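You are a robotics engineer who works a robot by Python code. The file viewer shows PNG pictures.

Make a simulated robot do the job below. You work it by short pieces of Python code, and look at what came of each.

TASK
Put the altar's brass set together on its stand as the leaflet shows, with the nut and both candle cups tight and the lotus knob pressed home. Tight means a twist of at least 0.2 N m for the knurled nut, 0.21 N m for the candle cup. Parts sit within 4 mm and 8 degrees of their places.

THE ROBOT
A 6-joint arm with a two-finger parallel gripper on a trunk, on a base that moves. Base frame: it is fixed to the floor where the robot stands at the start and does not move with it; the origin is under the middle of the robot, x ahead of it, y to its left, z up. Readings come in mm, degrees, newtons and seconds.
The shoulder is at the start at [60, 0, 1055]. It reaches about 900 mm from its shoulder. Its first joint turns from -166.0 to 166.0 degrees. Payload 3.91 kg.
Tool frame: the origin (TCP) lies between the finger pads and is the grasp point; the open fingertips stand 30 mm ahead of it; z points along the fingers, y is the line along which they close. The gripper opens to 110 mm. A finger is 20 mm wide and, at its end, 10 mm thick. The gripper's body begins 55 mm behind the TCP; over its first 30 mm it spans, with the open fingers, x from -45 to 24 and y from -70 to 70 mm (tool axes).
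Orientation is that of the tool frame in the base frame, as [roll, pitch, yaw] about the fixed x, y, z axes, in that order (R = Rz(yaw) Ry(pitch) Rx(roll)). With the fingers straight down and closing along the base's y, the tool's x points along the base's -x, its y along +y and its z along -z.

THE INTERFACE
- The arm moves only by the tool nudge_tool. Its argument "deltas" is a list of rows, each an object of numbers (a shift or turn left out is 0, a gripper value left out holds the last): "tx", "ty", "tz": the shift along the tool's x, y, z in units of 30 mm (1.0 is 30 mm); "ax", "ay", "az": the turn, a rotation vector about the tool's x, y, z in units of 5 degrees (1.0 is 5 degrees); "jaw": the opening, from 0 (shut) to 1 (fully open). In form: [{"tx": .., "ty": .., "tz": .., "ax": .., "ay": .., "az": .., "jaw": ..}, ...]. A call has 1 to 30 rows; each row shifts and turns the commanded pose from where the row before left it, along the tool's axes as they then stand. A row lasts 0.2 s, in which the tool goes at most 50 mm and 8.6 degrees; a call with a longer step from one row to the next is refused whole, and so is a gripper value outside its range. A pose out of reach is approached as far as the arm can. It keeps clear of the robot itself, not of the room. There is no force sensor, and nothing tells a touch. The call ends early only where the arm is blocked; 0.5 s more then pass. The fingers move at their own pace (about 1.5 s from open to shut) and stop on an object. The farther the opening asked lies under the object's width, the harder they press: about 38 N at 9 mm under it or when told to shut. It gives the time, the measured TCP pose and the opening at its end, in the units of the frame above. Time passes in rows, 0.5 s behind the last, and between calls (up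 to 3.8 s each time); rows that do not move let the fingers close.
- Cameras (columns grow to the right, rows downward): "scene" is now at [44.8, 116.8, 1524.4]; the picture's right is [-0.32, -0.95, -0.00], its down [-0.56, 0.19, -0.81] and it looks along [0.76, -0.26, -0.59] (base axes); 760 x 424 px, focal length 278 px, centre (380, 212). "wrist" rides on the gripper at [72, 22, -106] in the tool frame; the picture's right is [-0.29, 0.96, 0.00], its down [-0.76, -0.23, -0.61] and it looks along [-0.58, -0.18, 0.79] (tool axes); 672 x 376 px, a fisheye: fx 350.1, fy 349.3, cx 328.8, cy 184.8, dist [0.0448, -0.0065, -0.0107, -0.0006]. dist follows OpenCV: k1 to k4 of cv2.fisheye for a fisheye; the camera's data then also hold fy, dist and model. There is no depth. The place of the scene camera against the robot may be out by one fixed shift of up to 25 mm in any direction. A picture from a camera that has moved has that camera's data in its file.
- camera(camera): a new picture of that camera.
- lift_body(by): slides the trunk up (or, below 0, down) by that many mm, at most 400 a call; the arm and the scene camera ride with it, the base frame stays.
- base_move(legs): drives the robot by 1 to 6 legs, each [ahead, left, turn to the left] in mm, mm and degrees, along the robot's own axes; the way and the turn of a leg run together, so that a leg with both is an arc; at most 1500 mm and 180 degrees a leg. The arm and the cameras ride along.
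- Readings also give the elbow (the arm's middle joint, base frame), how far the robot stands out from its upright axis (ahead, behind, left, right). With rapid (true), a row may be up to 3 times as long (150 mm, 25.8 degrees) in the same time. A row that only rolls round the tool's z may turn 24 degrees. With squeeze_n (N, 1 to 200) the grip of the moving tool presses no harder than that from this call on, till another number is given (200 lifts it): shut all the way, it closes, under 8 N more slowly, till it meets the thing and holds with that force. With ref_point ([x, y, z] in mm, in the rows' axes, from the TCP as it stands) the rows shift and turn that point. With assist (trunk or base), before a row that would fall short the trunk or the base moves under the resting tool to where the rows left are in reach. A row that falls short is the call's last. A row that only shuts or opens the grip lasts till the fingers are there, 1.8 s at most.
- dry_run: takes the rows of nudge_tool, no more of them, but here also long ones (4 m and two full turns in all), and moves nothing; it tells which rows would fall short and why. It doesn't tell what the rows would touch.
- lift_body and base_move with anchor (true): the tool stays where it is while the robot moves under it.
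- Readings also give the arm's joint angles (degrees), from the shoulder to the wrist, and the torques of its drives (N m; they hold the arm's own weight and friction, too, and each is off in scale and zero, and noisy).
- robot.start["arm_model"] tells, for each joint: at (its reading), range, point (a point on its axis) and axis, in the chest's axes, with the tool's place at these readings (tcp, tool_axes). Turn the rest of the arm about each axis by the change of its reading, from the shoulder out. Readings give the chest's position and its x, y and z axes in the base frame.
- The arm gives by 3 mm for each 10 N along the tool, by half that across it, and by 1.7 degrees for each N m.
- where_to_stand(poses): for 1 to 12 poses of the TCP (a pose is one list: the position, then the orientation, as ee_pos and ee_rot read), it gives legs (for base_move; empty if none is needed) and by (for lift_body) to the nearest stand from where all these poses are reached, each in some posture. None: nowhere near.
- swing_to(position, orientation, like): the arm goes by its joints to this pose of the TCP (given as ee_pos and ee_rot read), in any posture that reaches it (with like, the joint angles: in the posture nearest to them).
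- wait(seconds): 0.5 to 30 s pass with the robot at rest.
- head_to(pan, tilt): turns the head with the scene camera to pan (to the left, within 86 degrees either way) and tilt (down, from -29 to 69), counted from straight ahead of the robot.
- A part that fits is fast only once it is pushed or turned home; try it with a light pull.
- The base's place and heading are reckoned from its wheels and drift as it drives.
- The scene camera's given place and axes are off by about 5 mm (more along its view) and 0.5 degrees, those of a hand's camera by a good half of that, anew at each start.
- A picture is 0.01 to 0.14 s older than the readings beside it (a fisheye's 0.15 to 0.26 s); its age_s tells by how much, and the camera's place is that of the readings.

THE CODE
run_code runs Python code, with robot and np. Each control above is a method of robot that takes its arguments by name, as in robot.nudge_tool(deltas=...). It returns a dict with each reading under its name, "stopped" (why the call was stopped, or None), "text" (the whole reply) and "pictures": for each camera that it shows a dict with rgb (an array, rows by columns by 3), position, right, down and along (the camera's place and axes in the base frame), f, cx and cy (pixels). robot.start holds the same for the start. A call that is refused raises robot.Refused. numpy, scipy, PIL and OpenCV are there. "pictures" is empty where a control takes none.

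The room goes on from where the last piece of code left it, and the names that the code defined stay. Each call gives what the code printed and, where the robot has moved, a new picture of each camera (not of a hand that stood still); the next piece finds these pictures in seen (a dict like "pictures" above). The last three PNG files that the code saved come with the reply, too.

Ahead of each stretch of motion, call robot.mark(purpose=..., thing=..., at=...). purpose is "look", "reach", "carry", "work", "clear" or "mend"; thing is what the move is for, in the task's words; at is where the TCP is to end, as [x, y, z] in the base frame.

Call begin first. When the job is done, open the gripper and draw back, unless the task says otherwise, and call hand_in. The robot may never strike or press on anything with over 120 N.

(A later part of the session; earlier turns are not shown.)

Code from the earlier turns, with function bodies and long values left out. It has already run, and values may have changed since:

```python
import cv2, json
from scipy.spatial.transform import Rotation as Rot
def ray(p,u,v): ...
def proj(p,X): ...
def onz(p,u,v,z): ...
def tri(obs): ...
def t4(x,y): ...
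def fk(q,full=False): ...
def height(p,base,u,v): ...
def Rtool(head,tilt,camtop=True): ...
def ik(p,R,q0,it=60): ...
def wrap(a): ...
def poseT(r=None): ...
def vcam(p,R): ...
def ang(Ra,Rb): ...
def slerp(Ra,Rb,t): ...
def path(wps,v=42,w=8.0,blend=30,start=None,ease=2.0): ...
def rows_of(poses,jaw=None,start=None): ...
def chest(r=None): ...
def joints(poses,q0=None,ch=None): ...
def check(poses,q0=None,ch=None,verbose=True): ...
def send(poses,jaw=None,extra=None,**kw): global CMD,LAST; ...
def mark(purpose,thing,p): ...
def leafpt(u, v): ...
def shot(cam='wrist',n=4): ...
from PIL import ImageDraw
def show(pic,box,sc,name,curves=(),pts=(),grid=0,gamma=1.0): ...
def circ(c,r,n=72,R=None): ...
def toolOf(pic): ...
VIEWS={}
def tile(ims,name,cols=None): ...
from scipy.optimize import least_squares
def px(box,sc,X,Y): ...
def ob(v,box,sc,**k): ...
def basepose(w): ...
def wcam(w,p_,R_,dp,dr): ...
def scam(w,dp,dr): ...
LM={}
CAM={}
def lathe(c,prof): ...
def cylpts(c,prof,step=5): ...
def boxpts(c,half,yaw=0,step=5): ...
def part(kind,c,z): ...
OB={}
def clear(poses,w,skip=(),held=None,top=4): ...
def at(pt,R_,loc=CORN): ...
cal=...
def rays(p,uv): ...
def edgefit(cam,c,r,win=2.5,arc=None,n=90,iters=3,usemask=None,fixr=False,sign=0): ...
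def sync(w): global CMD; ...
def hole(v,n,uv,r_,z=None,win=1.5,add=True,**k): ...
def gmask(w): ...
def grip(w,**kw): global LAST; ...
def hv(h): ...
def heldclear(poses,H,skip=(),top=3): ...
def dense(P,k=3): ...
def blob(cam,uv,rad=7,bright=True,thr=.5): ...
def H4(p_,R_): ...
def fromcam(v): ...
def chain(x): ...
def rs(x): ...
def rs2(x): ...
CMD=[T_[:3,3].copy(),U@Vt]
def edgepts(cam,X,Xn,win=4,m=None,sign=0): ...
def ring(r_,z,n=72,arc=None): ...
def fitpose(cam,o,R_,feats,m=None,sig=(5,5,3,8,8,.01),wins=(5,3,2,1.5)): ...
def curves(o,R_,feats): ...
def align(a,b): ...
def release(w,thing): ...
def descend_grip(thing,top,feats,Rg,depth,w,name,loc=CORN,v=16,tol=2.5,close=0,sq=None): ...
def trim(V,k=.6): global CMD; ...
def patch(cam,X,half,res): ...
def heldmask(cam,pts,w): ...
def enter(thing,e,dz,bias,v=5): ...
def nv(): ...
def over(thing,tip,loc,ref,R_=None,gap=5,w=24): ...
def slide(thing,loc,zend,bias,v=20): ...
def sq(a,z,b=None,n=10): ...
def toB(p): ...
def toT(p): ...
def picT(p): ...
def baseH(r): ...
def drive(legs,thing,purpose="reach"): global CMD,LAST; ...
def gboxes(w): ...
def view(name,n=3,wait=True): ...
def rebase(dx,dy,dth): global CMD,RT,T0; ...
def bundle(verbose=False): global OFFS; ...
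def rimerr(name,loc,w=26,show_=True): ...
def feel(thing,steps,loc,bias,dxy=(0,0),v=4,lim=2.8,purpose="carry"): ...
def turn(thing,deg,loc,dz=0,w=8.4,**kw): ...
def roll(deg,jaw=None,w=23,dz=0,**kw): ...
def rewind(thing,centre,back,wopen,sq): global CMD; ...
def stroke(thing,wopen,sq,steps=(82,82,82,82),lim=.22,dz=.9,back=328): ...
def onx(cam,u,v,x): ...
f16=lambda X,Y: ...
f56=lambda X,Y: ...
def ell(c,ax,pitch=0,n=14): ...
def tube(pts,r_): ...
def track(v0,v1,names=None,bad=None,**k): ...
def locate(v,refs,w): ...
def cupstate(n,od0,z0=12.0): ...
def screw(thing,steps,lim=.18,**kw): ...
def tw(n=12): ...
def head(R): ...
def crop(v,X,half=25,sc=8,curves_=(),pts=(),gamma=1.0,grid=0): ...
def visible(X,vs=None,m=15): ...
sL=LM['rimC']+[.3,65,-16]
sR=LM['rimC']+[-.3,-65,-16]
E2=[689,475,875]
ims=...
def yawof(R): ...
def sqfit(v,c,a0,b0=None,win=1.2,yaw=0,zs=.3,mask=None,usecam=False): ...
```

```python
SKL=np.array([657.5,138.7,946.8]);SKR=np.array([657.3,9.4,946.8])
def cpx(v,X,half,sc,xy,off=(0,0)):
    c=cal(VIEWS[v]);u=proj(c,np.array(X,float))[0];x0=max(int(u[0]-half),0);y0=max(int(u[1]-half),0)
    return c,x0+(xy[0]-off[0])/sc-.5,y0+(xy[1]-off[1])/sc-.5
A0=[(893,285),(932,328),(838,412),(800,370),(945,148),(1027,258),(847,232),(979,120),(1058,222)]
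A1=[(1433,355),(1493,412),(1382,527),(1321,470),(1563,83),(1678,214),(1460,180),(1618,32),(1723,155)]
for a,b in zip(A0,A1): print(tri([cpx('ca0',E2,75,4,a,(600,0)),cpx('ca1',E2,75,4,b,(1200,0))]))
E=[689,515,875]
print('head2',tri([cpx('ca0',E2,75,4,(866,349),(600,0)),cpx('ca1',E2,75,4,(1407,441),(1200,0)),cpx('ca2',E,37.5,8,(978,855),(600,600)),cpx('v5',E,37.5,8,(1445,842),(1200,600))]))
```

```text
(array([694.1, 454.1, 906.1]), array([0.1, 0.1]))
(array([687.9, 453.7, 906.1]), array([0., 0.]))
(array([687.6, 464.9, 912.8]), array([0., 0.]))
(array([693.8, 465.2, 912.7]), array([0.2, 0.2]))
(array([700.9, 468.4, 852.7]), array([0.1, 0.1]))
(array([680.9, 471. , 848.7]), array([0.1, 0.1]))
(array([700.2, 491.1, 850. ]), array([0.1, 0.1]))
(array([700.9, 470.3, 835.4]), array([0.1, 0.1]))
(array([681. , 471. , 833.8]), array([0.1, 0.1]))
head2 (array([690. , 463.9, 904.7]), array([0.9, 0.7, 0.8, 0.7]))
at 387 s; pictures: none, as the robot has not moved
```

```python
OB['cupR']=part('cup',[656.2,-71.4],984.7)
release(40,"second candle cup");HELD=None
h0=head(CMD[1]);c0=CMD[0].copy();print(h0)
Rg=Rtool(90,0);pB=np.array([689.8,467.5,966.])
P=path([(c0+[0,0,58],CMD[1]),(np.array([640,230,1090.]),Rtool(96,0)),(np.array([684,450,1045.]),Rg),(pB+[0,0,25],Rg),(pB,Rg)],v=45,blend=[22,60,40,12])
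print(check(P),clear(P,40,[]))
mark("reach","ear",pB);send(P)
V=view('e0');cam=cal(V);p_,R_=basepose(V)
H2=np.array([689.5,481,846.])
show(cam,(220,0,440,200),6,'a.png',curves(H2,np.eye(3),[sq(10,0),sq(5,0)]),[np.array([690,464,904.7])],grid=10)
```

```text
grip 39.7 None [-0.1 -0.6 -0. ] [0.06, -23.63, -0.27, -8.85, 0.09, -0.18, 0.02]
109.00000000000006
rows 17 ik True margin [132.  62.  99.  45. 164.  32.  50.] maxstep [5. 5. 0. 7. 0. 5. 7.] end [-32.  56.   0.  49.  -0.  75. 122.]
clear [('cupR', (4.3, 'tip', 0)), ('rodR', (20.3, 'tip', 0)), ('dishR', (28.7, 'tip', 0)), ('ear2', (32.4, 'tip', 16))]
True 4.3
t 392.4 at [688.3 468.1 967.3] err [-1.5  0.6  1.3] rot [-0.2 -0.1  0. ] w 39.7 q [-32.  55.   0.  49.  -0.  75. 122.] tq [-0.11, -27.18, -0.15, -9.34, 0.04, -0.1, -0.1]
e0 pic-cmd [-2.6  0.3  1.9] [-0.12, -0.09, 0.04]
at 393 s; pictures: scene, wrist, a.png
```

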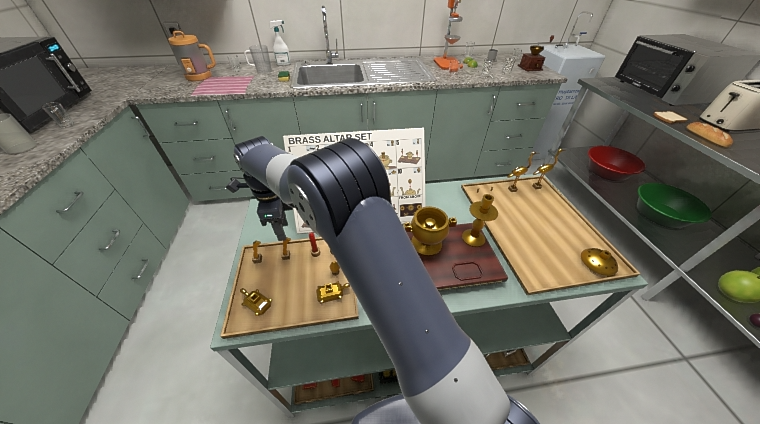

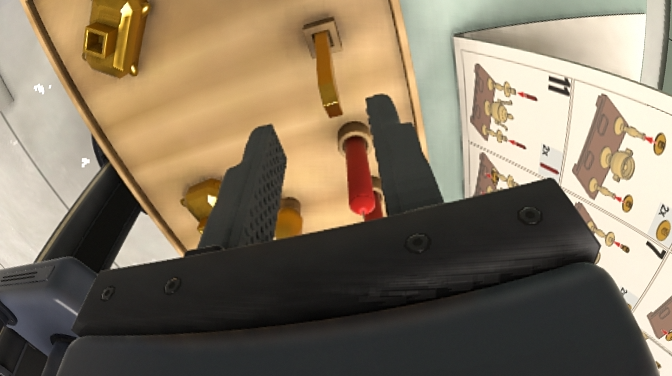

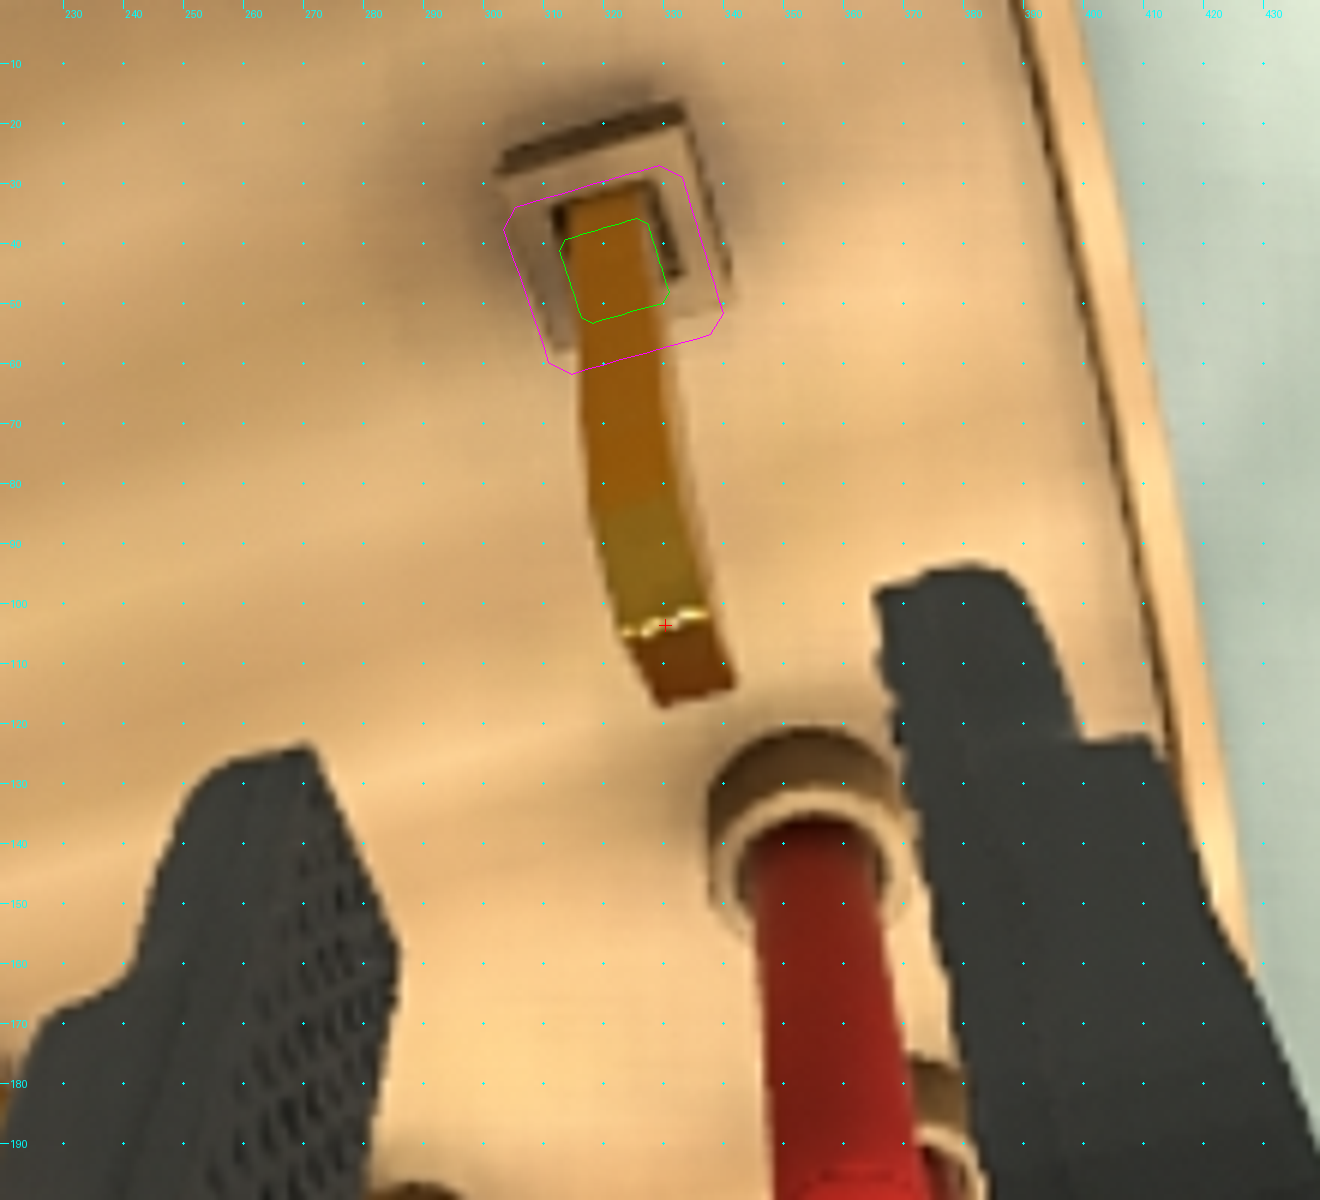

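```python
ce=cam
def a0(xy): return cpx('ca0',E2,75,4,xy,(600,0))
def a1(xy): return cpx('ca1',E2,75,4,xy,(1200,0))
for nm,u,a,b in [('outer+a',(342,113.8),A0[0],A1[0]),('outer-a',(329.8,117.3),A0[1],A1[1]),('apex-a',(323.5,105),A0[2],A1[2]),('apex+a',(337,101.5),A0[3],A1[3]),('hold +a-l',(341,49.5),A0[4],A1[4]),('hold -a-l',(311.5,58),A0[5],A1[5]),('hold +a+l',(333.5,21),A0[6],A1[6])]:
    print(nm,tri([(ce,)+u,a0(a),a1(b)]))
print('knee',tri([(ce,331.5,81.8),a0((772,386))]),tri([(ce,317.8,85.5),a0((810,428))]))
for z in (846,848,850): print(z,[onz(ce,*u,z).round(1).tolist() for u in [(302,28.5),(333.5,21),(341,49.5),(311.5,58),(311,33.5),(328.5,28.8),(333.3,45)]])
print([onz(ce,*u,828).round(1).tolist() for u in [(303.3,24.5),(332.8,16.3)]])
ims=[show(ce,(295,10,350,65),16,None,grid=5),crop('cb1',[688,481,848],27.5,16,grid=5)]
tile(ims,'a.png')
```

```text
outer+a (array([693.9, 456.1, 903.8]), array([0.2, 0.4, 0.4]))
outer-a (array([687.4, 455.8, 903.7]), array([0.2, 0.5, 0.4]))
apex-a (array([687.2, 466.9, 910.8]), array([0.1, 0.4, 0.4]))
apex+a (array([693.8, 466.9, 911. ]), array([0.5, 0.6, 0.4]))
hold +a-l (array([700.6, 473.7, 844.4]), array([0.2, 0.8, 0.7]))
hold -a-l (array([680.2, 473.7, 844.5]), array([0.2, 0.4, 0.4]))
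hold +a+l (array([700.5, 494.1, 846.2]), array([0.7, 0.6, 0.5]))
knee (array([693.7, 475.7, 904.8]), array([0.3, 0.3])) (array([686.9, 475.7, 904.6]), array([0.2, 0.2]))
846 [[680.6, 495.2, 846.0], [701.2, 494.1, 846.0], [700.5, 474.3, 846.0], [680.2, 474.2, 846.0], [685.0, 490.3, 846.0], [696.7, 490.1, 846.0], [696.5, 478.7, 846.0]]
848 [[680.8, 495.6, 848.0], [701.2, 494.5, 848.0], [700.6, 474.9, 848.0], [680.5, 474.8, 848.0], [685.3, 490.7, 848.0], [696.8, 490.5, 848.0], [696.7, 479.2, 848.0]]
850 [[681.1, 496.0, 850.0], [701.3, 494.9, 850.0], [700.7, 475.4, 850.0], [680.8, 475.3, 850.0], [685.5, 491.1, 850.0], [696.9, 490.9, 850.0], [696.8, 479.7, 850.0]]
[[679.9, 494.3, 828.0], [700.9, 494.0, 828.0]]
at 393 s; pictures: a.png
```

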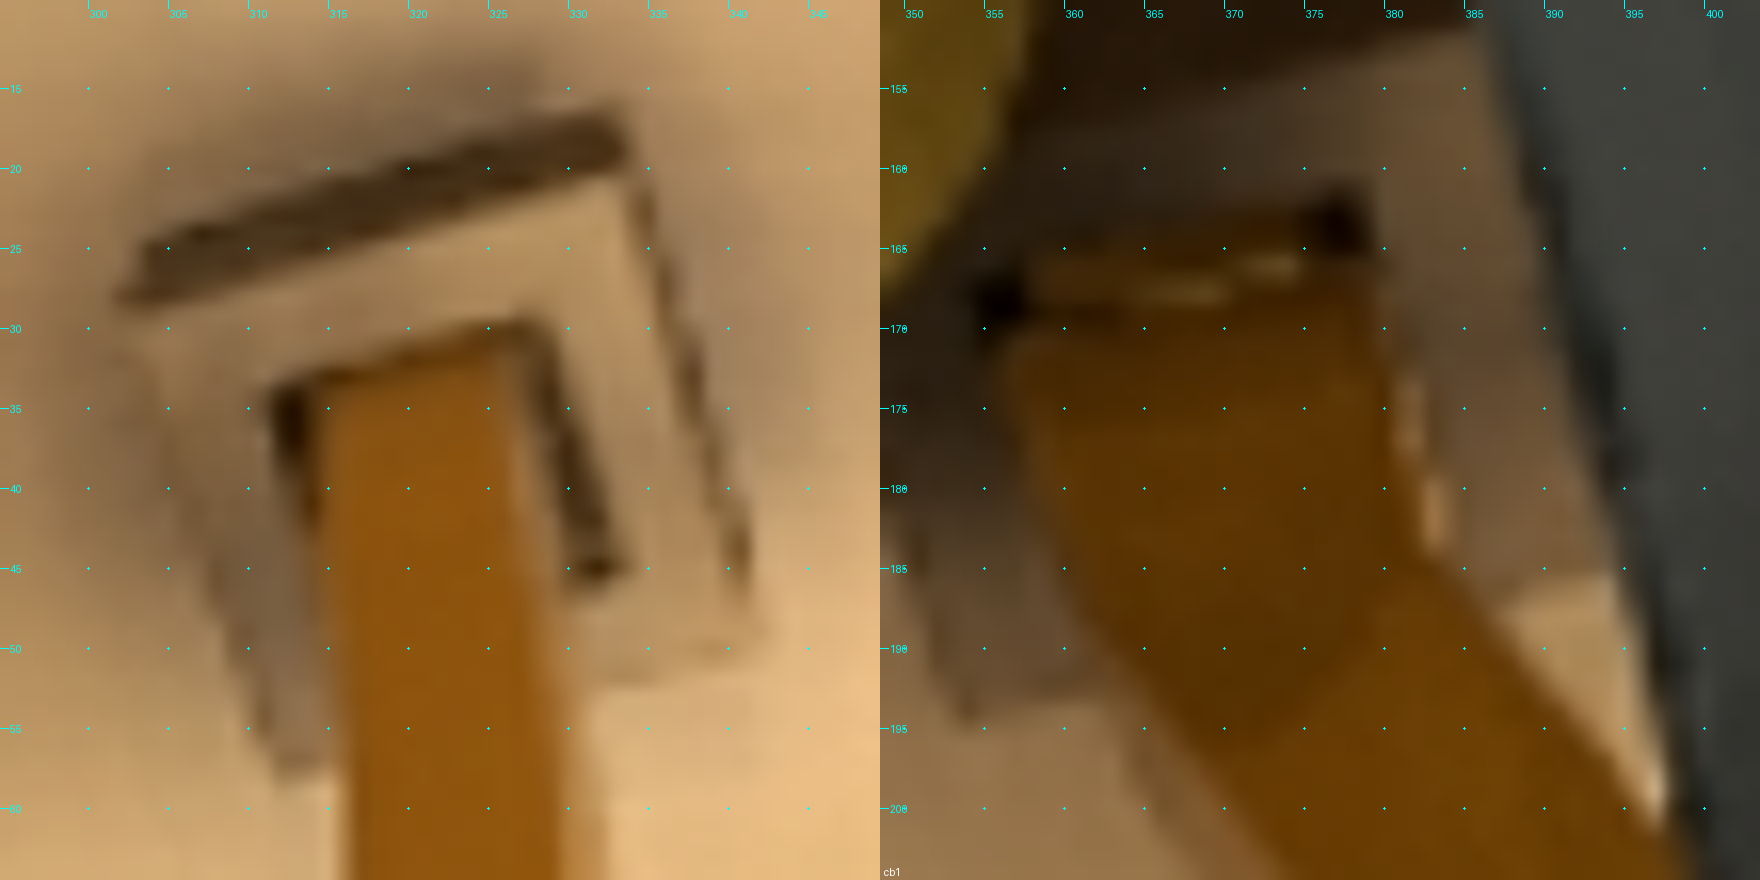

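```python
H2=np.array([690.4,484.2,845.]);HOLDF=[sq(10.2,0)]
g=np.array([690.5+1.0,469-.3,915.])
P=path([(g+[0,0,18],Rg),(g,Rg)],v=18,blend=8);print(clear(P,28,['ear2','hold2']));assert check(P)
mark("reach","ear",g);send(P,jaw=28)
V=view('e1');cam=cal(V);p_,R_=basepose(V)
c,y,a,_=sqfit('e1',H2,10.2,win=3,zs=.5);c2,y2,a2,_=sqfit('e1',c,5.8,win=1.5,zs=.3)
print('holder in tool',R_.T@(c-p_))
EARH=np.array([[693.9,456.1,903.8],[687.4,455.8,903.7],[687.2,466.9,910.8],[693.8,466.9,911.],[693.7,475.7,904.8],[686.9,475.7,904.6],[687.2,466.9,910.8]])
show(cam,(240,0,420,200),6,'a.png',curves(c,np.eye(3),[sq(a,0),sq(5.8,0)])+[EARH],grid=10)
```

```text
clear [('can1', (53.5, 'fing', 4)), ('tray', (57.0, 'tip', 4)), ('ear1', (61.1, 'tip', 4)), ('leaf', (88.0, 'tip', 4))]
53.5
rows 5 ik True margin [132.  58.  99.  47. 164.  40.  51.] maxstep [0. 1. 0. 1. 0. 2. 0.] end [-32.  60.   0.  50.   0.  70. 121.]
t 394.3 at [690.  470.  913.8] err [-1.5  1.3 -1.2] rot [-0.1 -0.   0.1] w 27.9 q [-32.  60.   0.  51.  -0.  70. 122.] tq [-0.55, -27.73, 0.09, -8.65, 0.03, -0.19, 0.01]
e1 pic-cmd [-3.2  1.8  0.3] [-0.18, -0.01, 0.09]
e1 [689.7 484.5 845. ] yaw 1.1 half 10.80 10.80 n 36 med 0.27
e1 [689.4 484.9 845. ] yaw -0.6 half 6.02 6.02 n 33 med 0.09
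holder in tool [14.5  0.7 69.5]
at 395 s; pictures: scene, wrist, a.png
```

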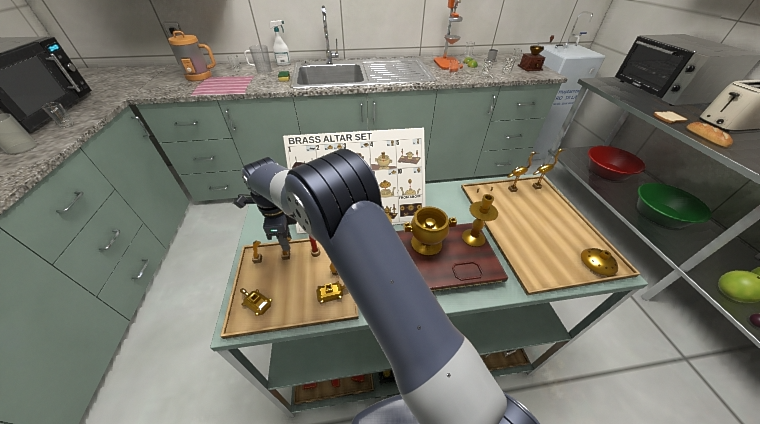

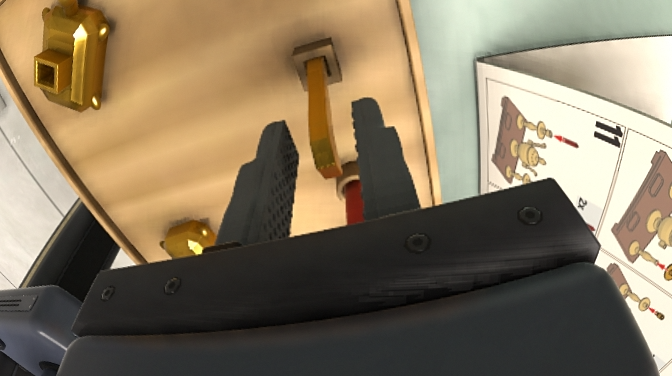

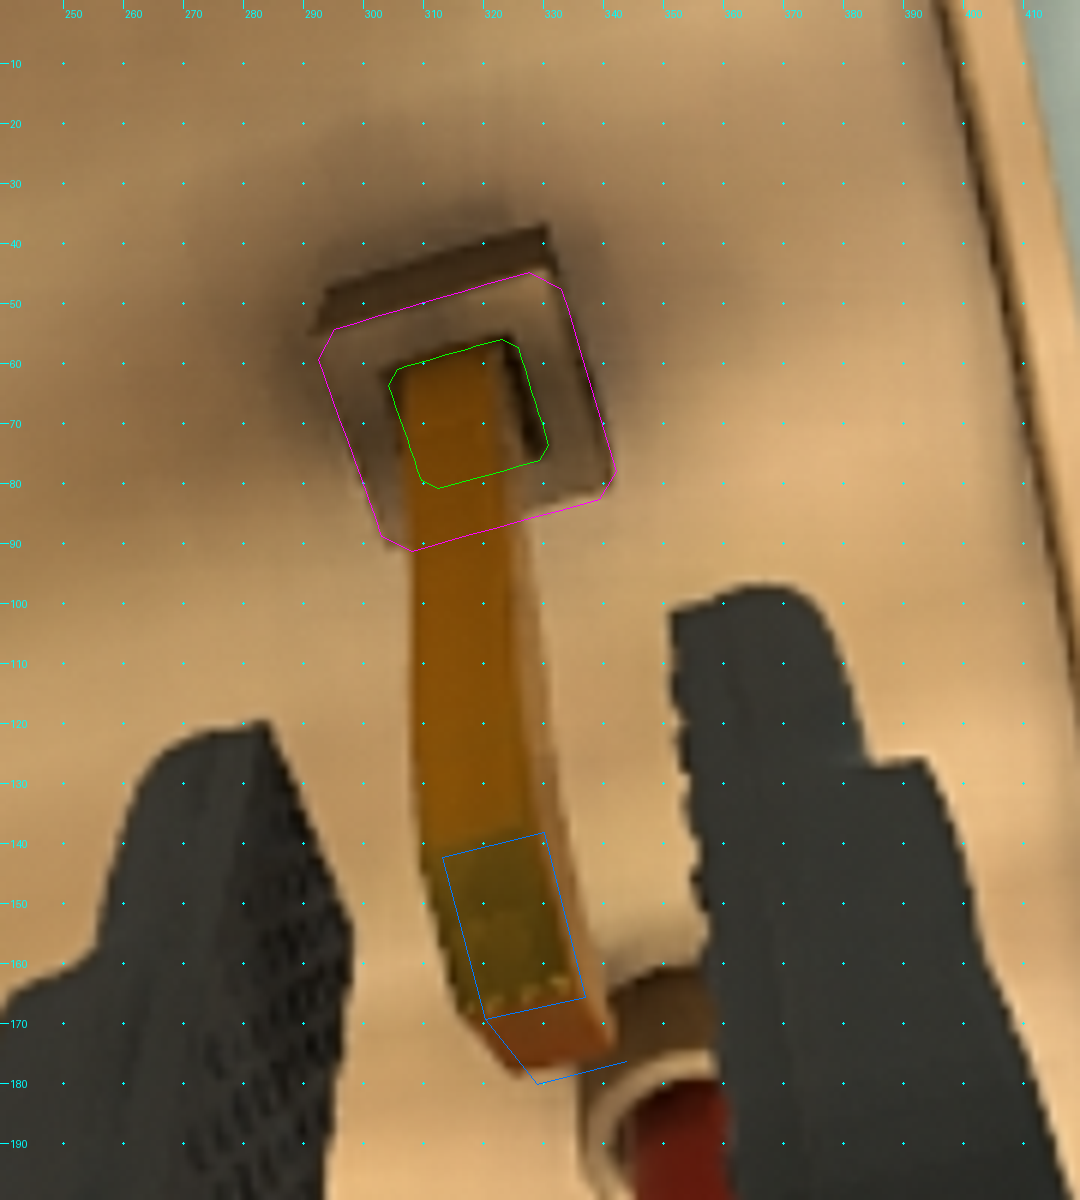

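```python
grip(0,squeeze_n=32)
V=view('e2');cam=cal(V);p_,R_=basepose(V)
c,y,a,_=sqfit('e2',H2,10.5,win=3,zs=.5);c2,y2,a2,_=sqfit('e2',c,6,win=1.5,zs=.3)
hT=R_.T@((c+c2)/2-p_);print('holder in tool',hT)
show(cam,(270,20,380,200),6,'a.png',curves(c,np.eye(3),[sq(a,0),sq(6,0)]),grid=10)
def earpts():
    # in tool axes: peg, blade and head
    return np.array([[x+dx,dy,z] for z,x,hw in [(87,14.7,4.6),(78,14.7,4.6),(69,14.7,4.6),(55,11,5),(40,7,6),(25,2,7),(10,-3,10)] for dx in (-hw,hw) for dy in (-4,4)],float)
HELD=earpts();OB.pop('ear2');pegT=np.array([hT[0],0,hT[2]+17])
R1=Rtool(89.8,0);pA=at(SKR+[0,0,22],R1,pegT);print(pA)
P=path([(CMD[0]+[0,0,110],CMD[1]),(np.array([610,300,1090.]),R1),(np.array([590,150,1095.]),R1),(np.r_[pA[0]-12,pA[1]+12,1090.],R1),(pA+[0,0,14],R1),(pA,R1)],v=44,blend=[55,60,60,25,10])
print(check(P),clear(P,8,[]),heldclear(P,HELD,['hold2']))
```

```text
grip 7.9 None [-1.4  1.  -1.3] [-0.98, -27.43, -0.21, -8.87, -0.05, -0.02, 0.02]
e2 pic-cmd [-2.4  0.1  0.7] [0.09, 0.17, 0.07]
e2 [689.9 483.6 845. ] yaw 1.4 half 10.82 10.82 n 36 med 0.35
e2 [689.5 484.  845. ] yaw -1.5 half 6.11 6.11 n 32 med 0.12
holder in tool [14.6  0.4 69.7]
[ 657.2   -5.2 1055.5]
rows 17 ik True margin [132.  59.  99.  44. 164.  34.  51.] maxstep [6. 6. 0. 8. 0. 5. 6.] end [18. 36.  0. 68.  0. 77. 72.]
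clear [('cupR', (42.6, 'tip', 16)), ('cupL', (52.4, 'tip', 8)), ('can1', (53.0, 'tip', 0)), ('dishR', (56.3, 'tip', 16))]
held [('bowl', (15.6, 16)), ('dishL', (37.5, 9)), ('dishR', (38.5, 16))]
True 42.6 15.6
at 396 s; pictures: scene, wrist, a.png
```

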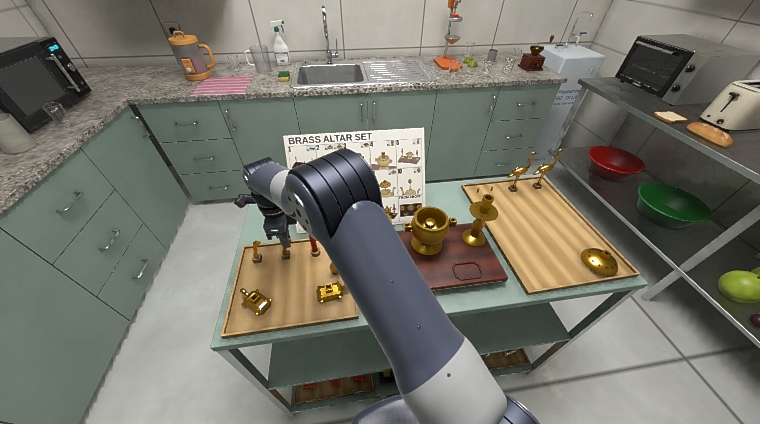

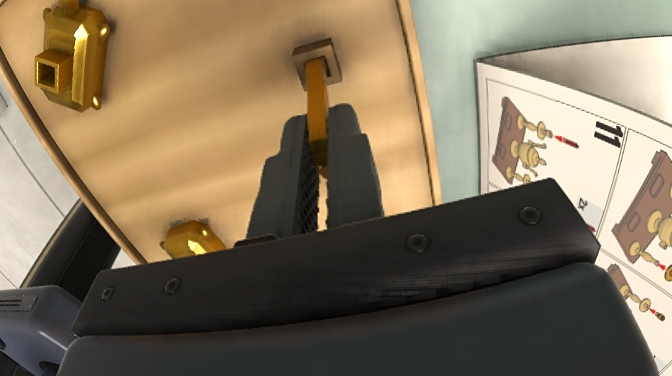

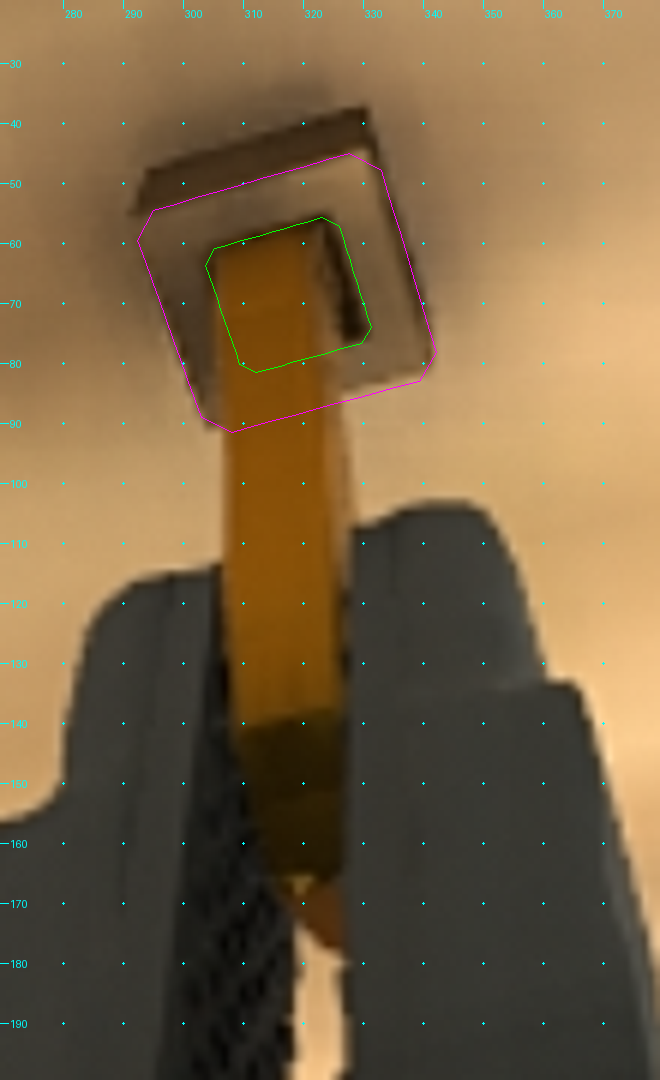

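```python
mark("carry","ear",pA);send(P)
V=view('e3');cam=cal(V);p_,R_=basepose(V)
c,y,a,_=sqfit('e3',SKR,8.55,win=3,zs=.5)
pegc=lambda z:np.array([[pegT[0]+dx,dy,z] for dx,dy in [(4,4),(4,-4),(-4,-4),(-4,4),(4,4)]])@R_.T+p_
show(cam,(270,10,370,130),10,'a.png',curves(c,np.eye(3),[sq(a,0)])+[pegc(pegT[2]),pegc(pegT[2]-17)],grid=10)
```

```text
t 400.8 at [ 659.4   -5.6 1056.5] err [ 2.2 -0.4  1. ] rot [-0.1  0.  -0.3] w 7.9 q [18. 35.  0. 68. -0. 77. 72.] tq [-0.12, -21.08, -0.15, -10.13, 0.02, -0.15, 0.0]
e3 pic-cmd [ 0.9 -0.4  1.8] [-0.21, 0.09, -0.27]
e3 [658.5  10.1 946.8] yaw -0.4 half 8.03 8.03 n 35 med 0.14
at 401 s; pictures: scene, wrist, a.png
```

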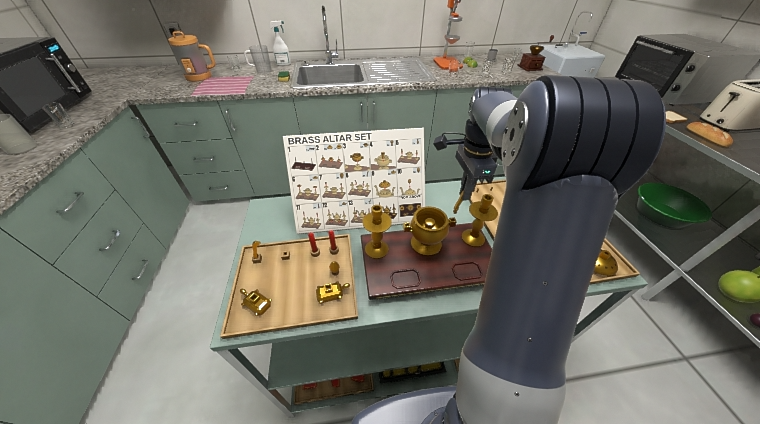

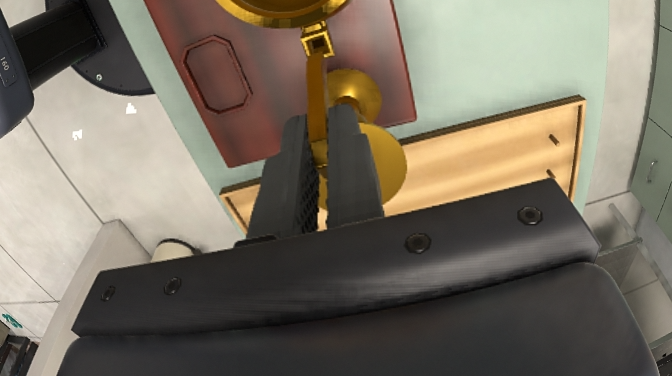

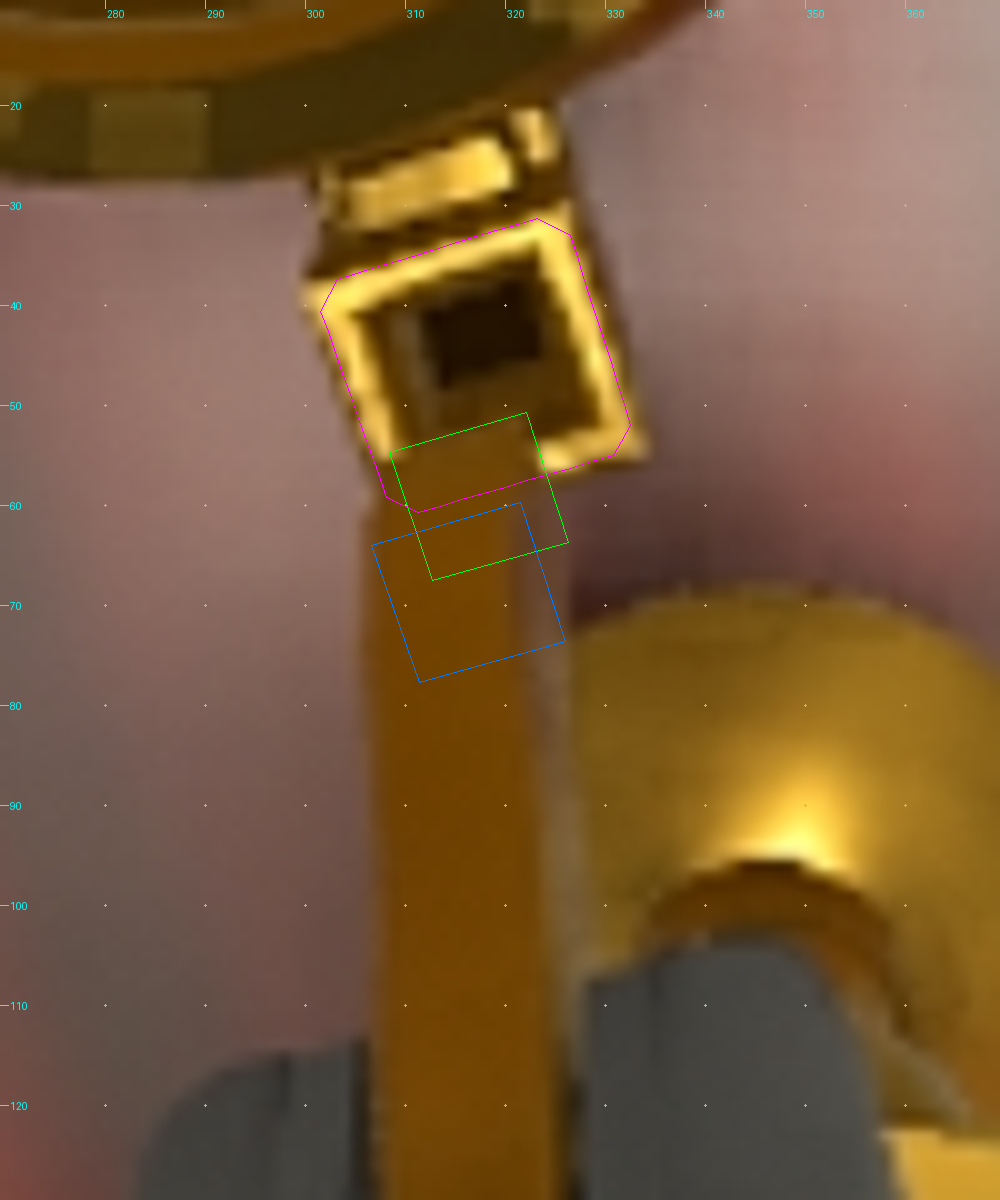

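```python
pegT=np.array([14.6,-.2,86.7])
e=p_+R_@pegT-c;print(e)
t=CMD[0]+[-.7*e[0],-.7*e[1],-(e[2]-6.5)]
mark("carry","ear",t);send(path([(t+[0,0,6],CMD[1]),(t,CMD[1])],v=12,blend=4))
def pegmask(cam,p_,R_):
    m=np.zeros(cam['rgb'].shape[:2],np.uint8);X=HELD@R_.T+p_;uv=proj(cam,X)
    cv2.fillConvexPoly(m,cv2.convexHull(uv.round().astype(np.int32)),1);return cv2.dilate(m,np.ones((3,3),np.uint8))>0
def sockcheck(n,S,half=8.4):
    V=view(n);cam=cal(V);p_,R_=basepose(V);m=pegmask(cam,p_,R_)
    c,y,a,_=sqfit(n,S,half,win=3,zs=.3,mask=m);c2,y2,a2,_=sqfit(n,c,half-2.1,win=1.5,zs=.3,mask=m)
    e=p_+R_@pegT-c;print('e',e,'e inner',p_+R_@pegT-c2,'bias',p_-CMD[0])
    pegc=lambda z:np.array([[pegT[0]+dx,pegT[1]+dy,z] for dx,dy in [(4,4),(4,-4),(-4,-4),(-4,4),(4,4)]])@R_.T+p_
    u=proj(cam,c)[0];show(cam,(u[0]-45,u[1]-35,u[0]+45,u[1]+55),11,'a.png',curves(c,np.eye(3),[sq(a,0)])+[pegc(pegT[2]),pegc(pegT[2]-17)],grid=10)
    return e,p_-CMD[0]
e,bias=sockcheck('e4',c)
```

```text
[ 0.2 -1.4 23.4]
t 402.4 at [ 657.2   -3.  1038.2] err [ 0.2  1.2 -0.4] rot [-0.1 -0.1 -0.3] w 7.9 q [18. 36.  0. 70. -0. 74. 73.] tq [0.42, -21.29, 0.03, -9.24, 0.09, -0.18, -0.09]
e4 pic-cmd [-0.4 -0.8  1.2] [-0.21, -0.05, -0.2]
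e4 [657.9   9.9 946.8] yaw 0.5 half 8.02 8.02 n 24 med 0.14
e4 [658.   10.  946.8] yaw 2.4 half 6.29 6.29 n 22 med 0.14
e [-1.   0.4  5.4] e inner [-1.1  0.3  5.4] bias [-0.1  0.2  0.4]
at 403 s; pictures: scene, wrist, a.png
```

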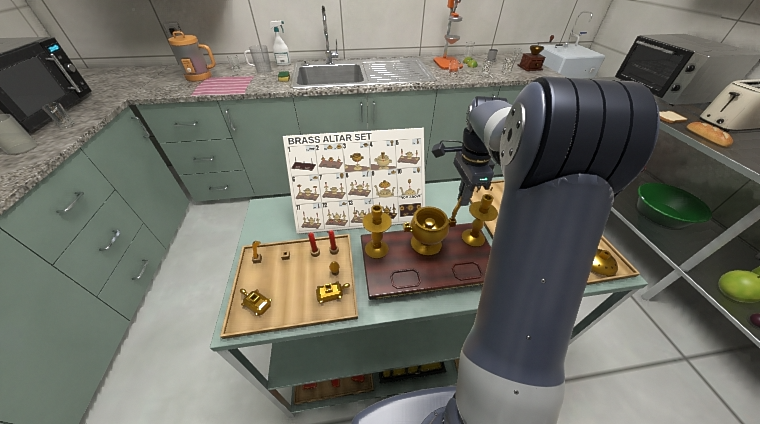

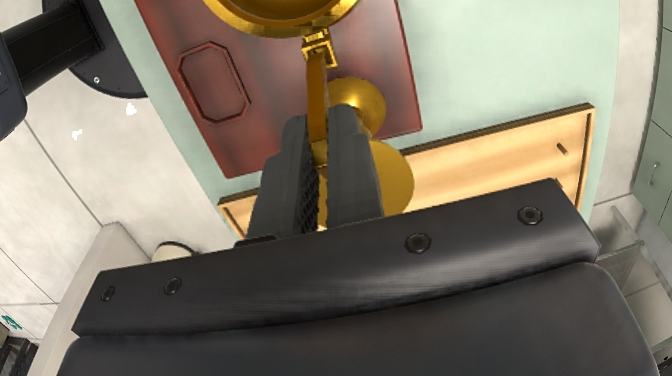

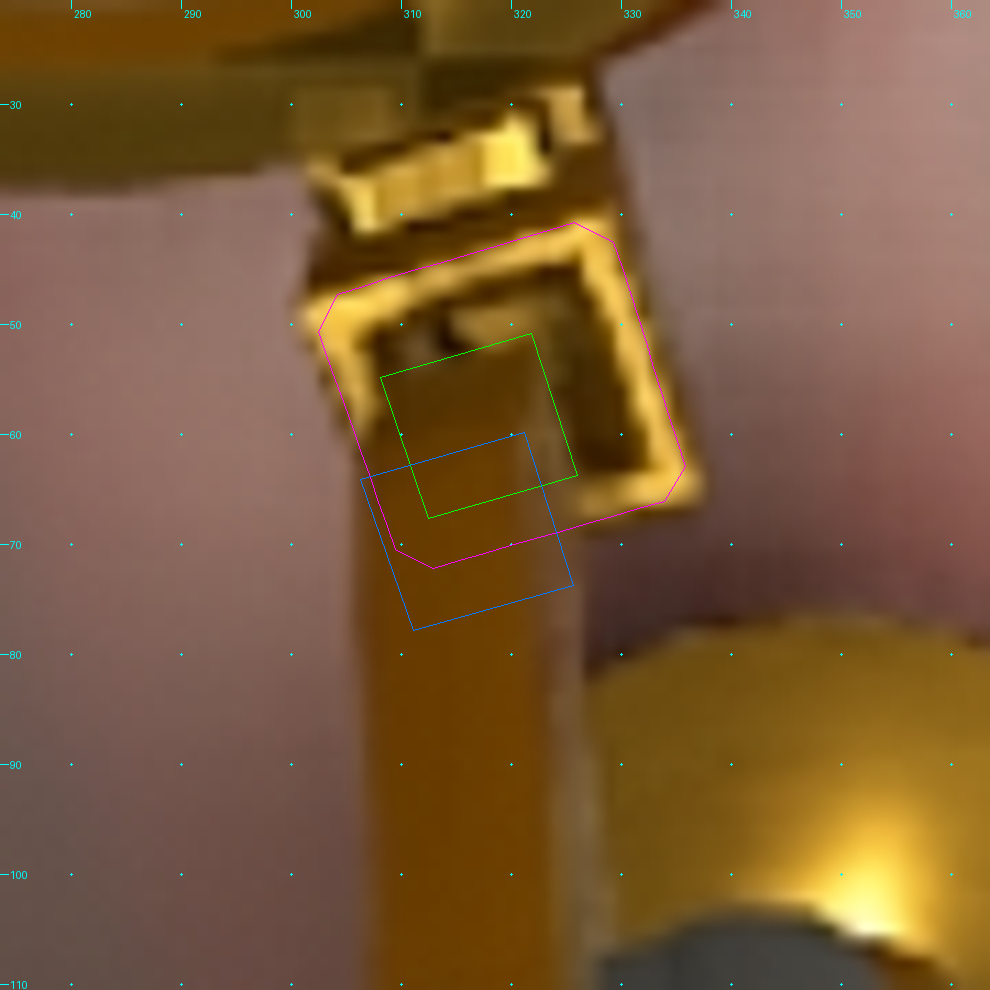

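```python
gz,dt=enter("ear",e*.8,12.5,bias,v=5)
if gz<2 and dt[3]<2.5:
    hit=feel("ear",[7.5,3,2.5,2.5,2.5],pegT,bias+[0,0,-1],lim=1.8,v=5);print(hit)
e,b_=sockcheck('e5',c)
```

```text
t 404.2 at [ 657.    -4.  1027.9] err [-0.9  0.5  1.8] rot [-0.5  0.  -0.2] w 7.9 q [17. 37.  0. 71. -0. 72. 73.] tq [-0.37, -21.52, -0.4, -8.53, 0.3, 0.03, -0.04]
give [-0.8  0.4  1.4] dtq [ 0.   0.1 -0.3  1.2  0.2  0.1 -0. ]
t 404.9 at [ 657.4   -4.5 1019.4] err [-0.5  0.   0.8] rot [-0.5 -0.3 -0.2] w 7.9 q [17. 37.  0. 72. -0. 70. 73.] tq [-0.25, -20.37, -0.11, -7.28, 0.31, 0.4, -0.08]
   point [657.7   9.3 932.6] give [-0.4 -0.1  1.4] dtq [ 0.1  1.1  0.3  1.2  0.   0.4 -0. ]
t 405.6 at [ 657.1   -3.4 1016.6] err [-0.8  1.1  1. ] rot [-0.6 -0.2 -0.2] w 7.9 q [17. 37.  0. 72. -0. 70. 73.] tq [-1.76, -18.98, -0.33, -5.63, 0.62, 0.38, 0.02]
   point [657.3  10.2 929.8] give [-0.6  0.9  1.6] dtq [-1.4  2.5  0.1  2.9  0.3  0.3  0.1]
True
e5 pic-cmd [-1.8 -0.2  0.7] [-0.62, -0.32, -0.26]
e5 [657.7   9.9 946.8] yaw -0.4 half 7.86 7.86 n 18 med 0.13
e5 [589.7  48.1 946.8] yaw 1.3 half 73.44 73.44 n 3 med 0.00
e [ -0.9  -0.2 -17.2] e inner [ 67.1 -38.5 -17.2] bias [-1.4  0.5  0.9]
at 406 s; pictures: scene, wrist, a.png
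```

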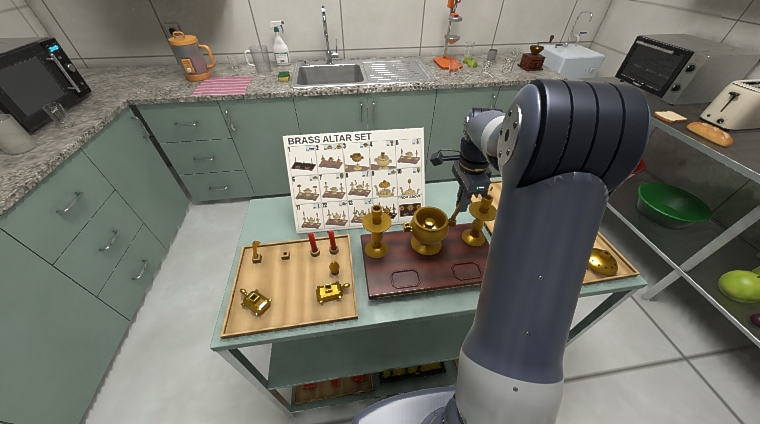

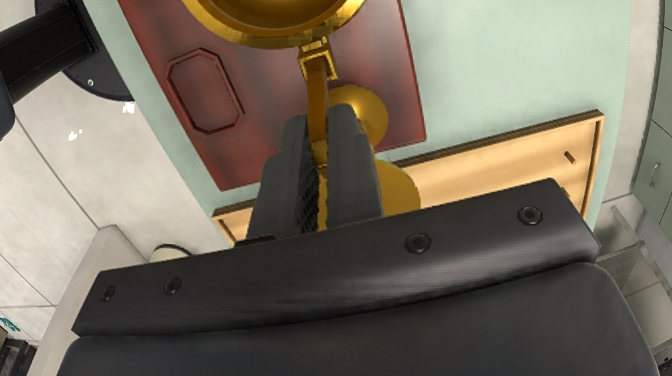

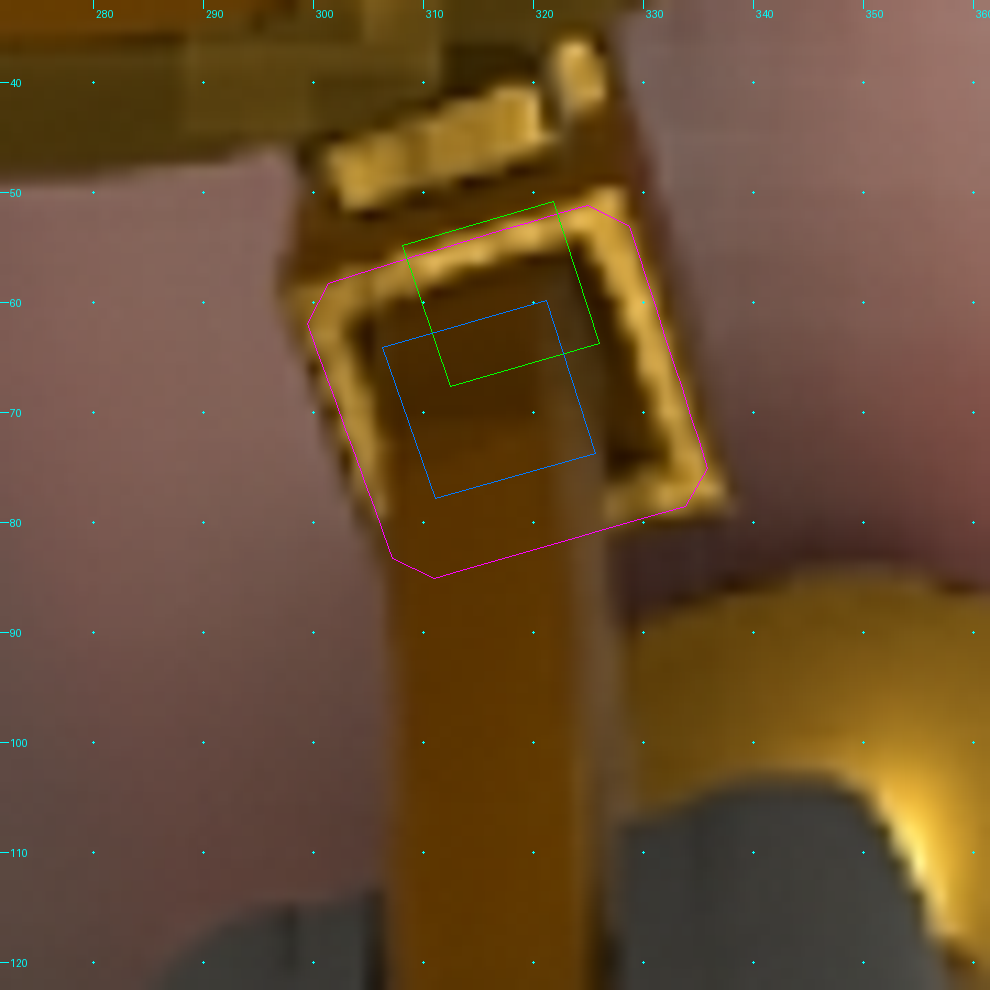

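```python
hit=feel("ear",[3],pegT,np.array([-1,.5,-.3]),dxy=(0,-.5),lim=1.8,v=5);print(hit)
V=view('e6');p_,R_=basepose(V);print(p_+R_@pegT)
```

```text
t 406.7 at [ 657.2   -3.7 1016.5] err [-0.7  1.3  3.9] rot [-0.2 -0.2 -0.2] w 7.9 q [18. 38.  0. 72. -0. 70. 73.] tq [-0.31, -15.31, -0.23, -5.34, 0.28, -0.06, -0.09]
   point [657.4  10.6 929.7] give [0.3 0.8 4.2] dtq [ 1.2  4.1 -0.   0.6 -0.3 -0.4  0. ]
True
e6 pic-cmd [-2.   0.9  4.8] [-0.24, -0.18, -0.17]
[656.6  10.3 930.1]
at 407 s; pictures: scene, wrist
```

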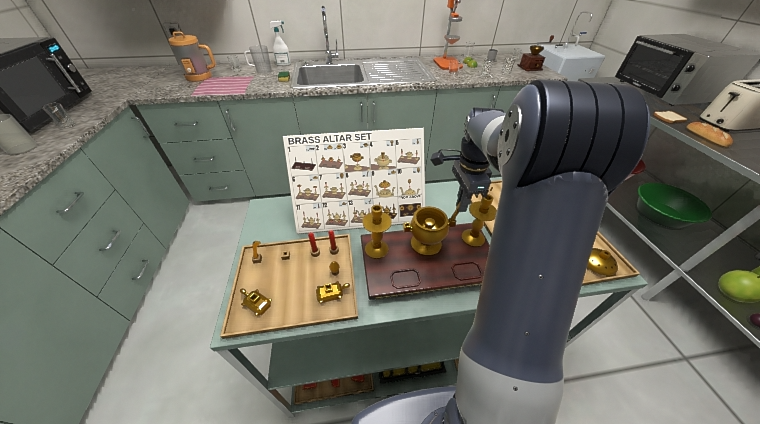

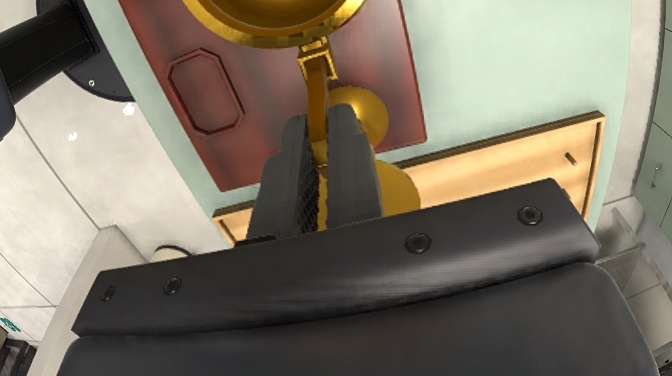

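```python
OB['earR']=(HELD@R_.T+p_)
release(30,"ear");HELD=None;c0=CMD[0].copy()
Rg=Rtool(90,0);pB=np.array([691.5,550.3,962.])
P=path([(c0+[0,0,72],CMD[1]),(np.array([640,260,1090.]),Rg),(np.array([684,530,1035.]),Rg),(pB+[0,0,22],Rg),(pB,Rg)],v=45,blend=[28,60,40,12])
print(check(P),clear(P,30,[]))
mark("reach","second ear",pB);send(P)
V=view('f0');cam=cal(V);p_,R_=basepose(V)
H1=np.array([690.6,565.5,845.])
c,y,a,_=sqfit('f0',H1,10.4,win=4,zs=.3);c2,y2,a2,_=sqfit('f0',c,5.9,win=1.5,zs=.3)
show(cam,(220,0,440,200),6,'a.png',curves(c,np.eye(3),[sq(a,0),sq(5.9,0)])+[EARH+(c-H2)],grid=10)
```

```text
grip 29.6 None [-1.5  0.3  0.4] [-0.27, -22.19, 0.24, -8.88, -0.02, -0.15, -0.01]
rows 18 ik True margin [126.  52.  99.  27. 164.  27.  44.] maxstep [5. 6. 0. 9. 0. 5. 5.] end [-38.  66.   0.  30.  -0.  84. 128.]
clear [('earR', (9.7, 'tip', 0)), ('ear1', (27.6, 'tip', 17)), ('dishR', (29.1, 'tip', 0)), ('cupL', (38.6, 'tip', 7))]
True 9.7
t 412.6 at [692.3 547.8 962.3] err [ 0.8 -2.5  0.3] rot [-0.2 -0.1  0. ] w 29.6 q [-38.  65.   0.  31.  -0.  84. 127.] tq [-0.13, -30.32, -0.07, -9.93, 0.09, -0.09, -0.05]
f0 pic-cmd [ 0.2 -2.2  0.7] [0.08, -0.17, -0.02]
f0 [689.6 564.  845. ] yaw 0.3 half 10.56 10.56 n 36 med 0.14
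f0 [689.6 564.  845. ] yaw -0.4 half 6.13 6.13 n 33 med 0.11
at 413 s; pictures: scene, wrist, a.png
```

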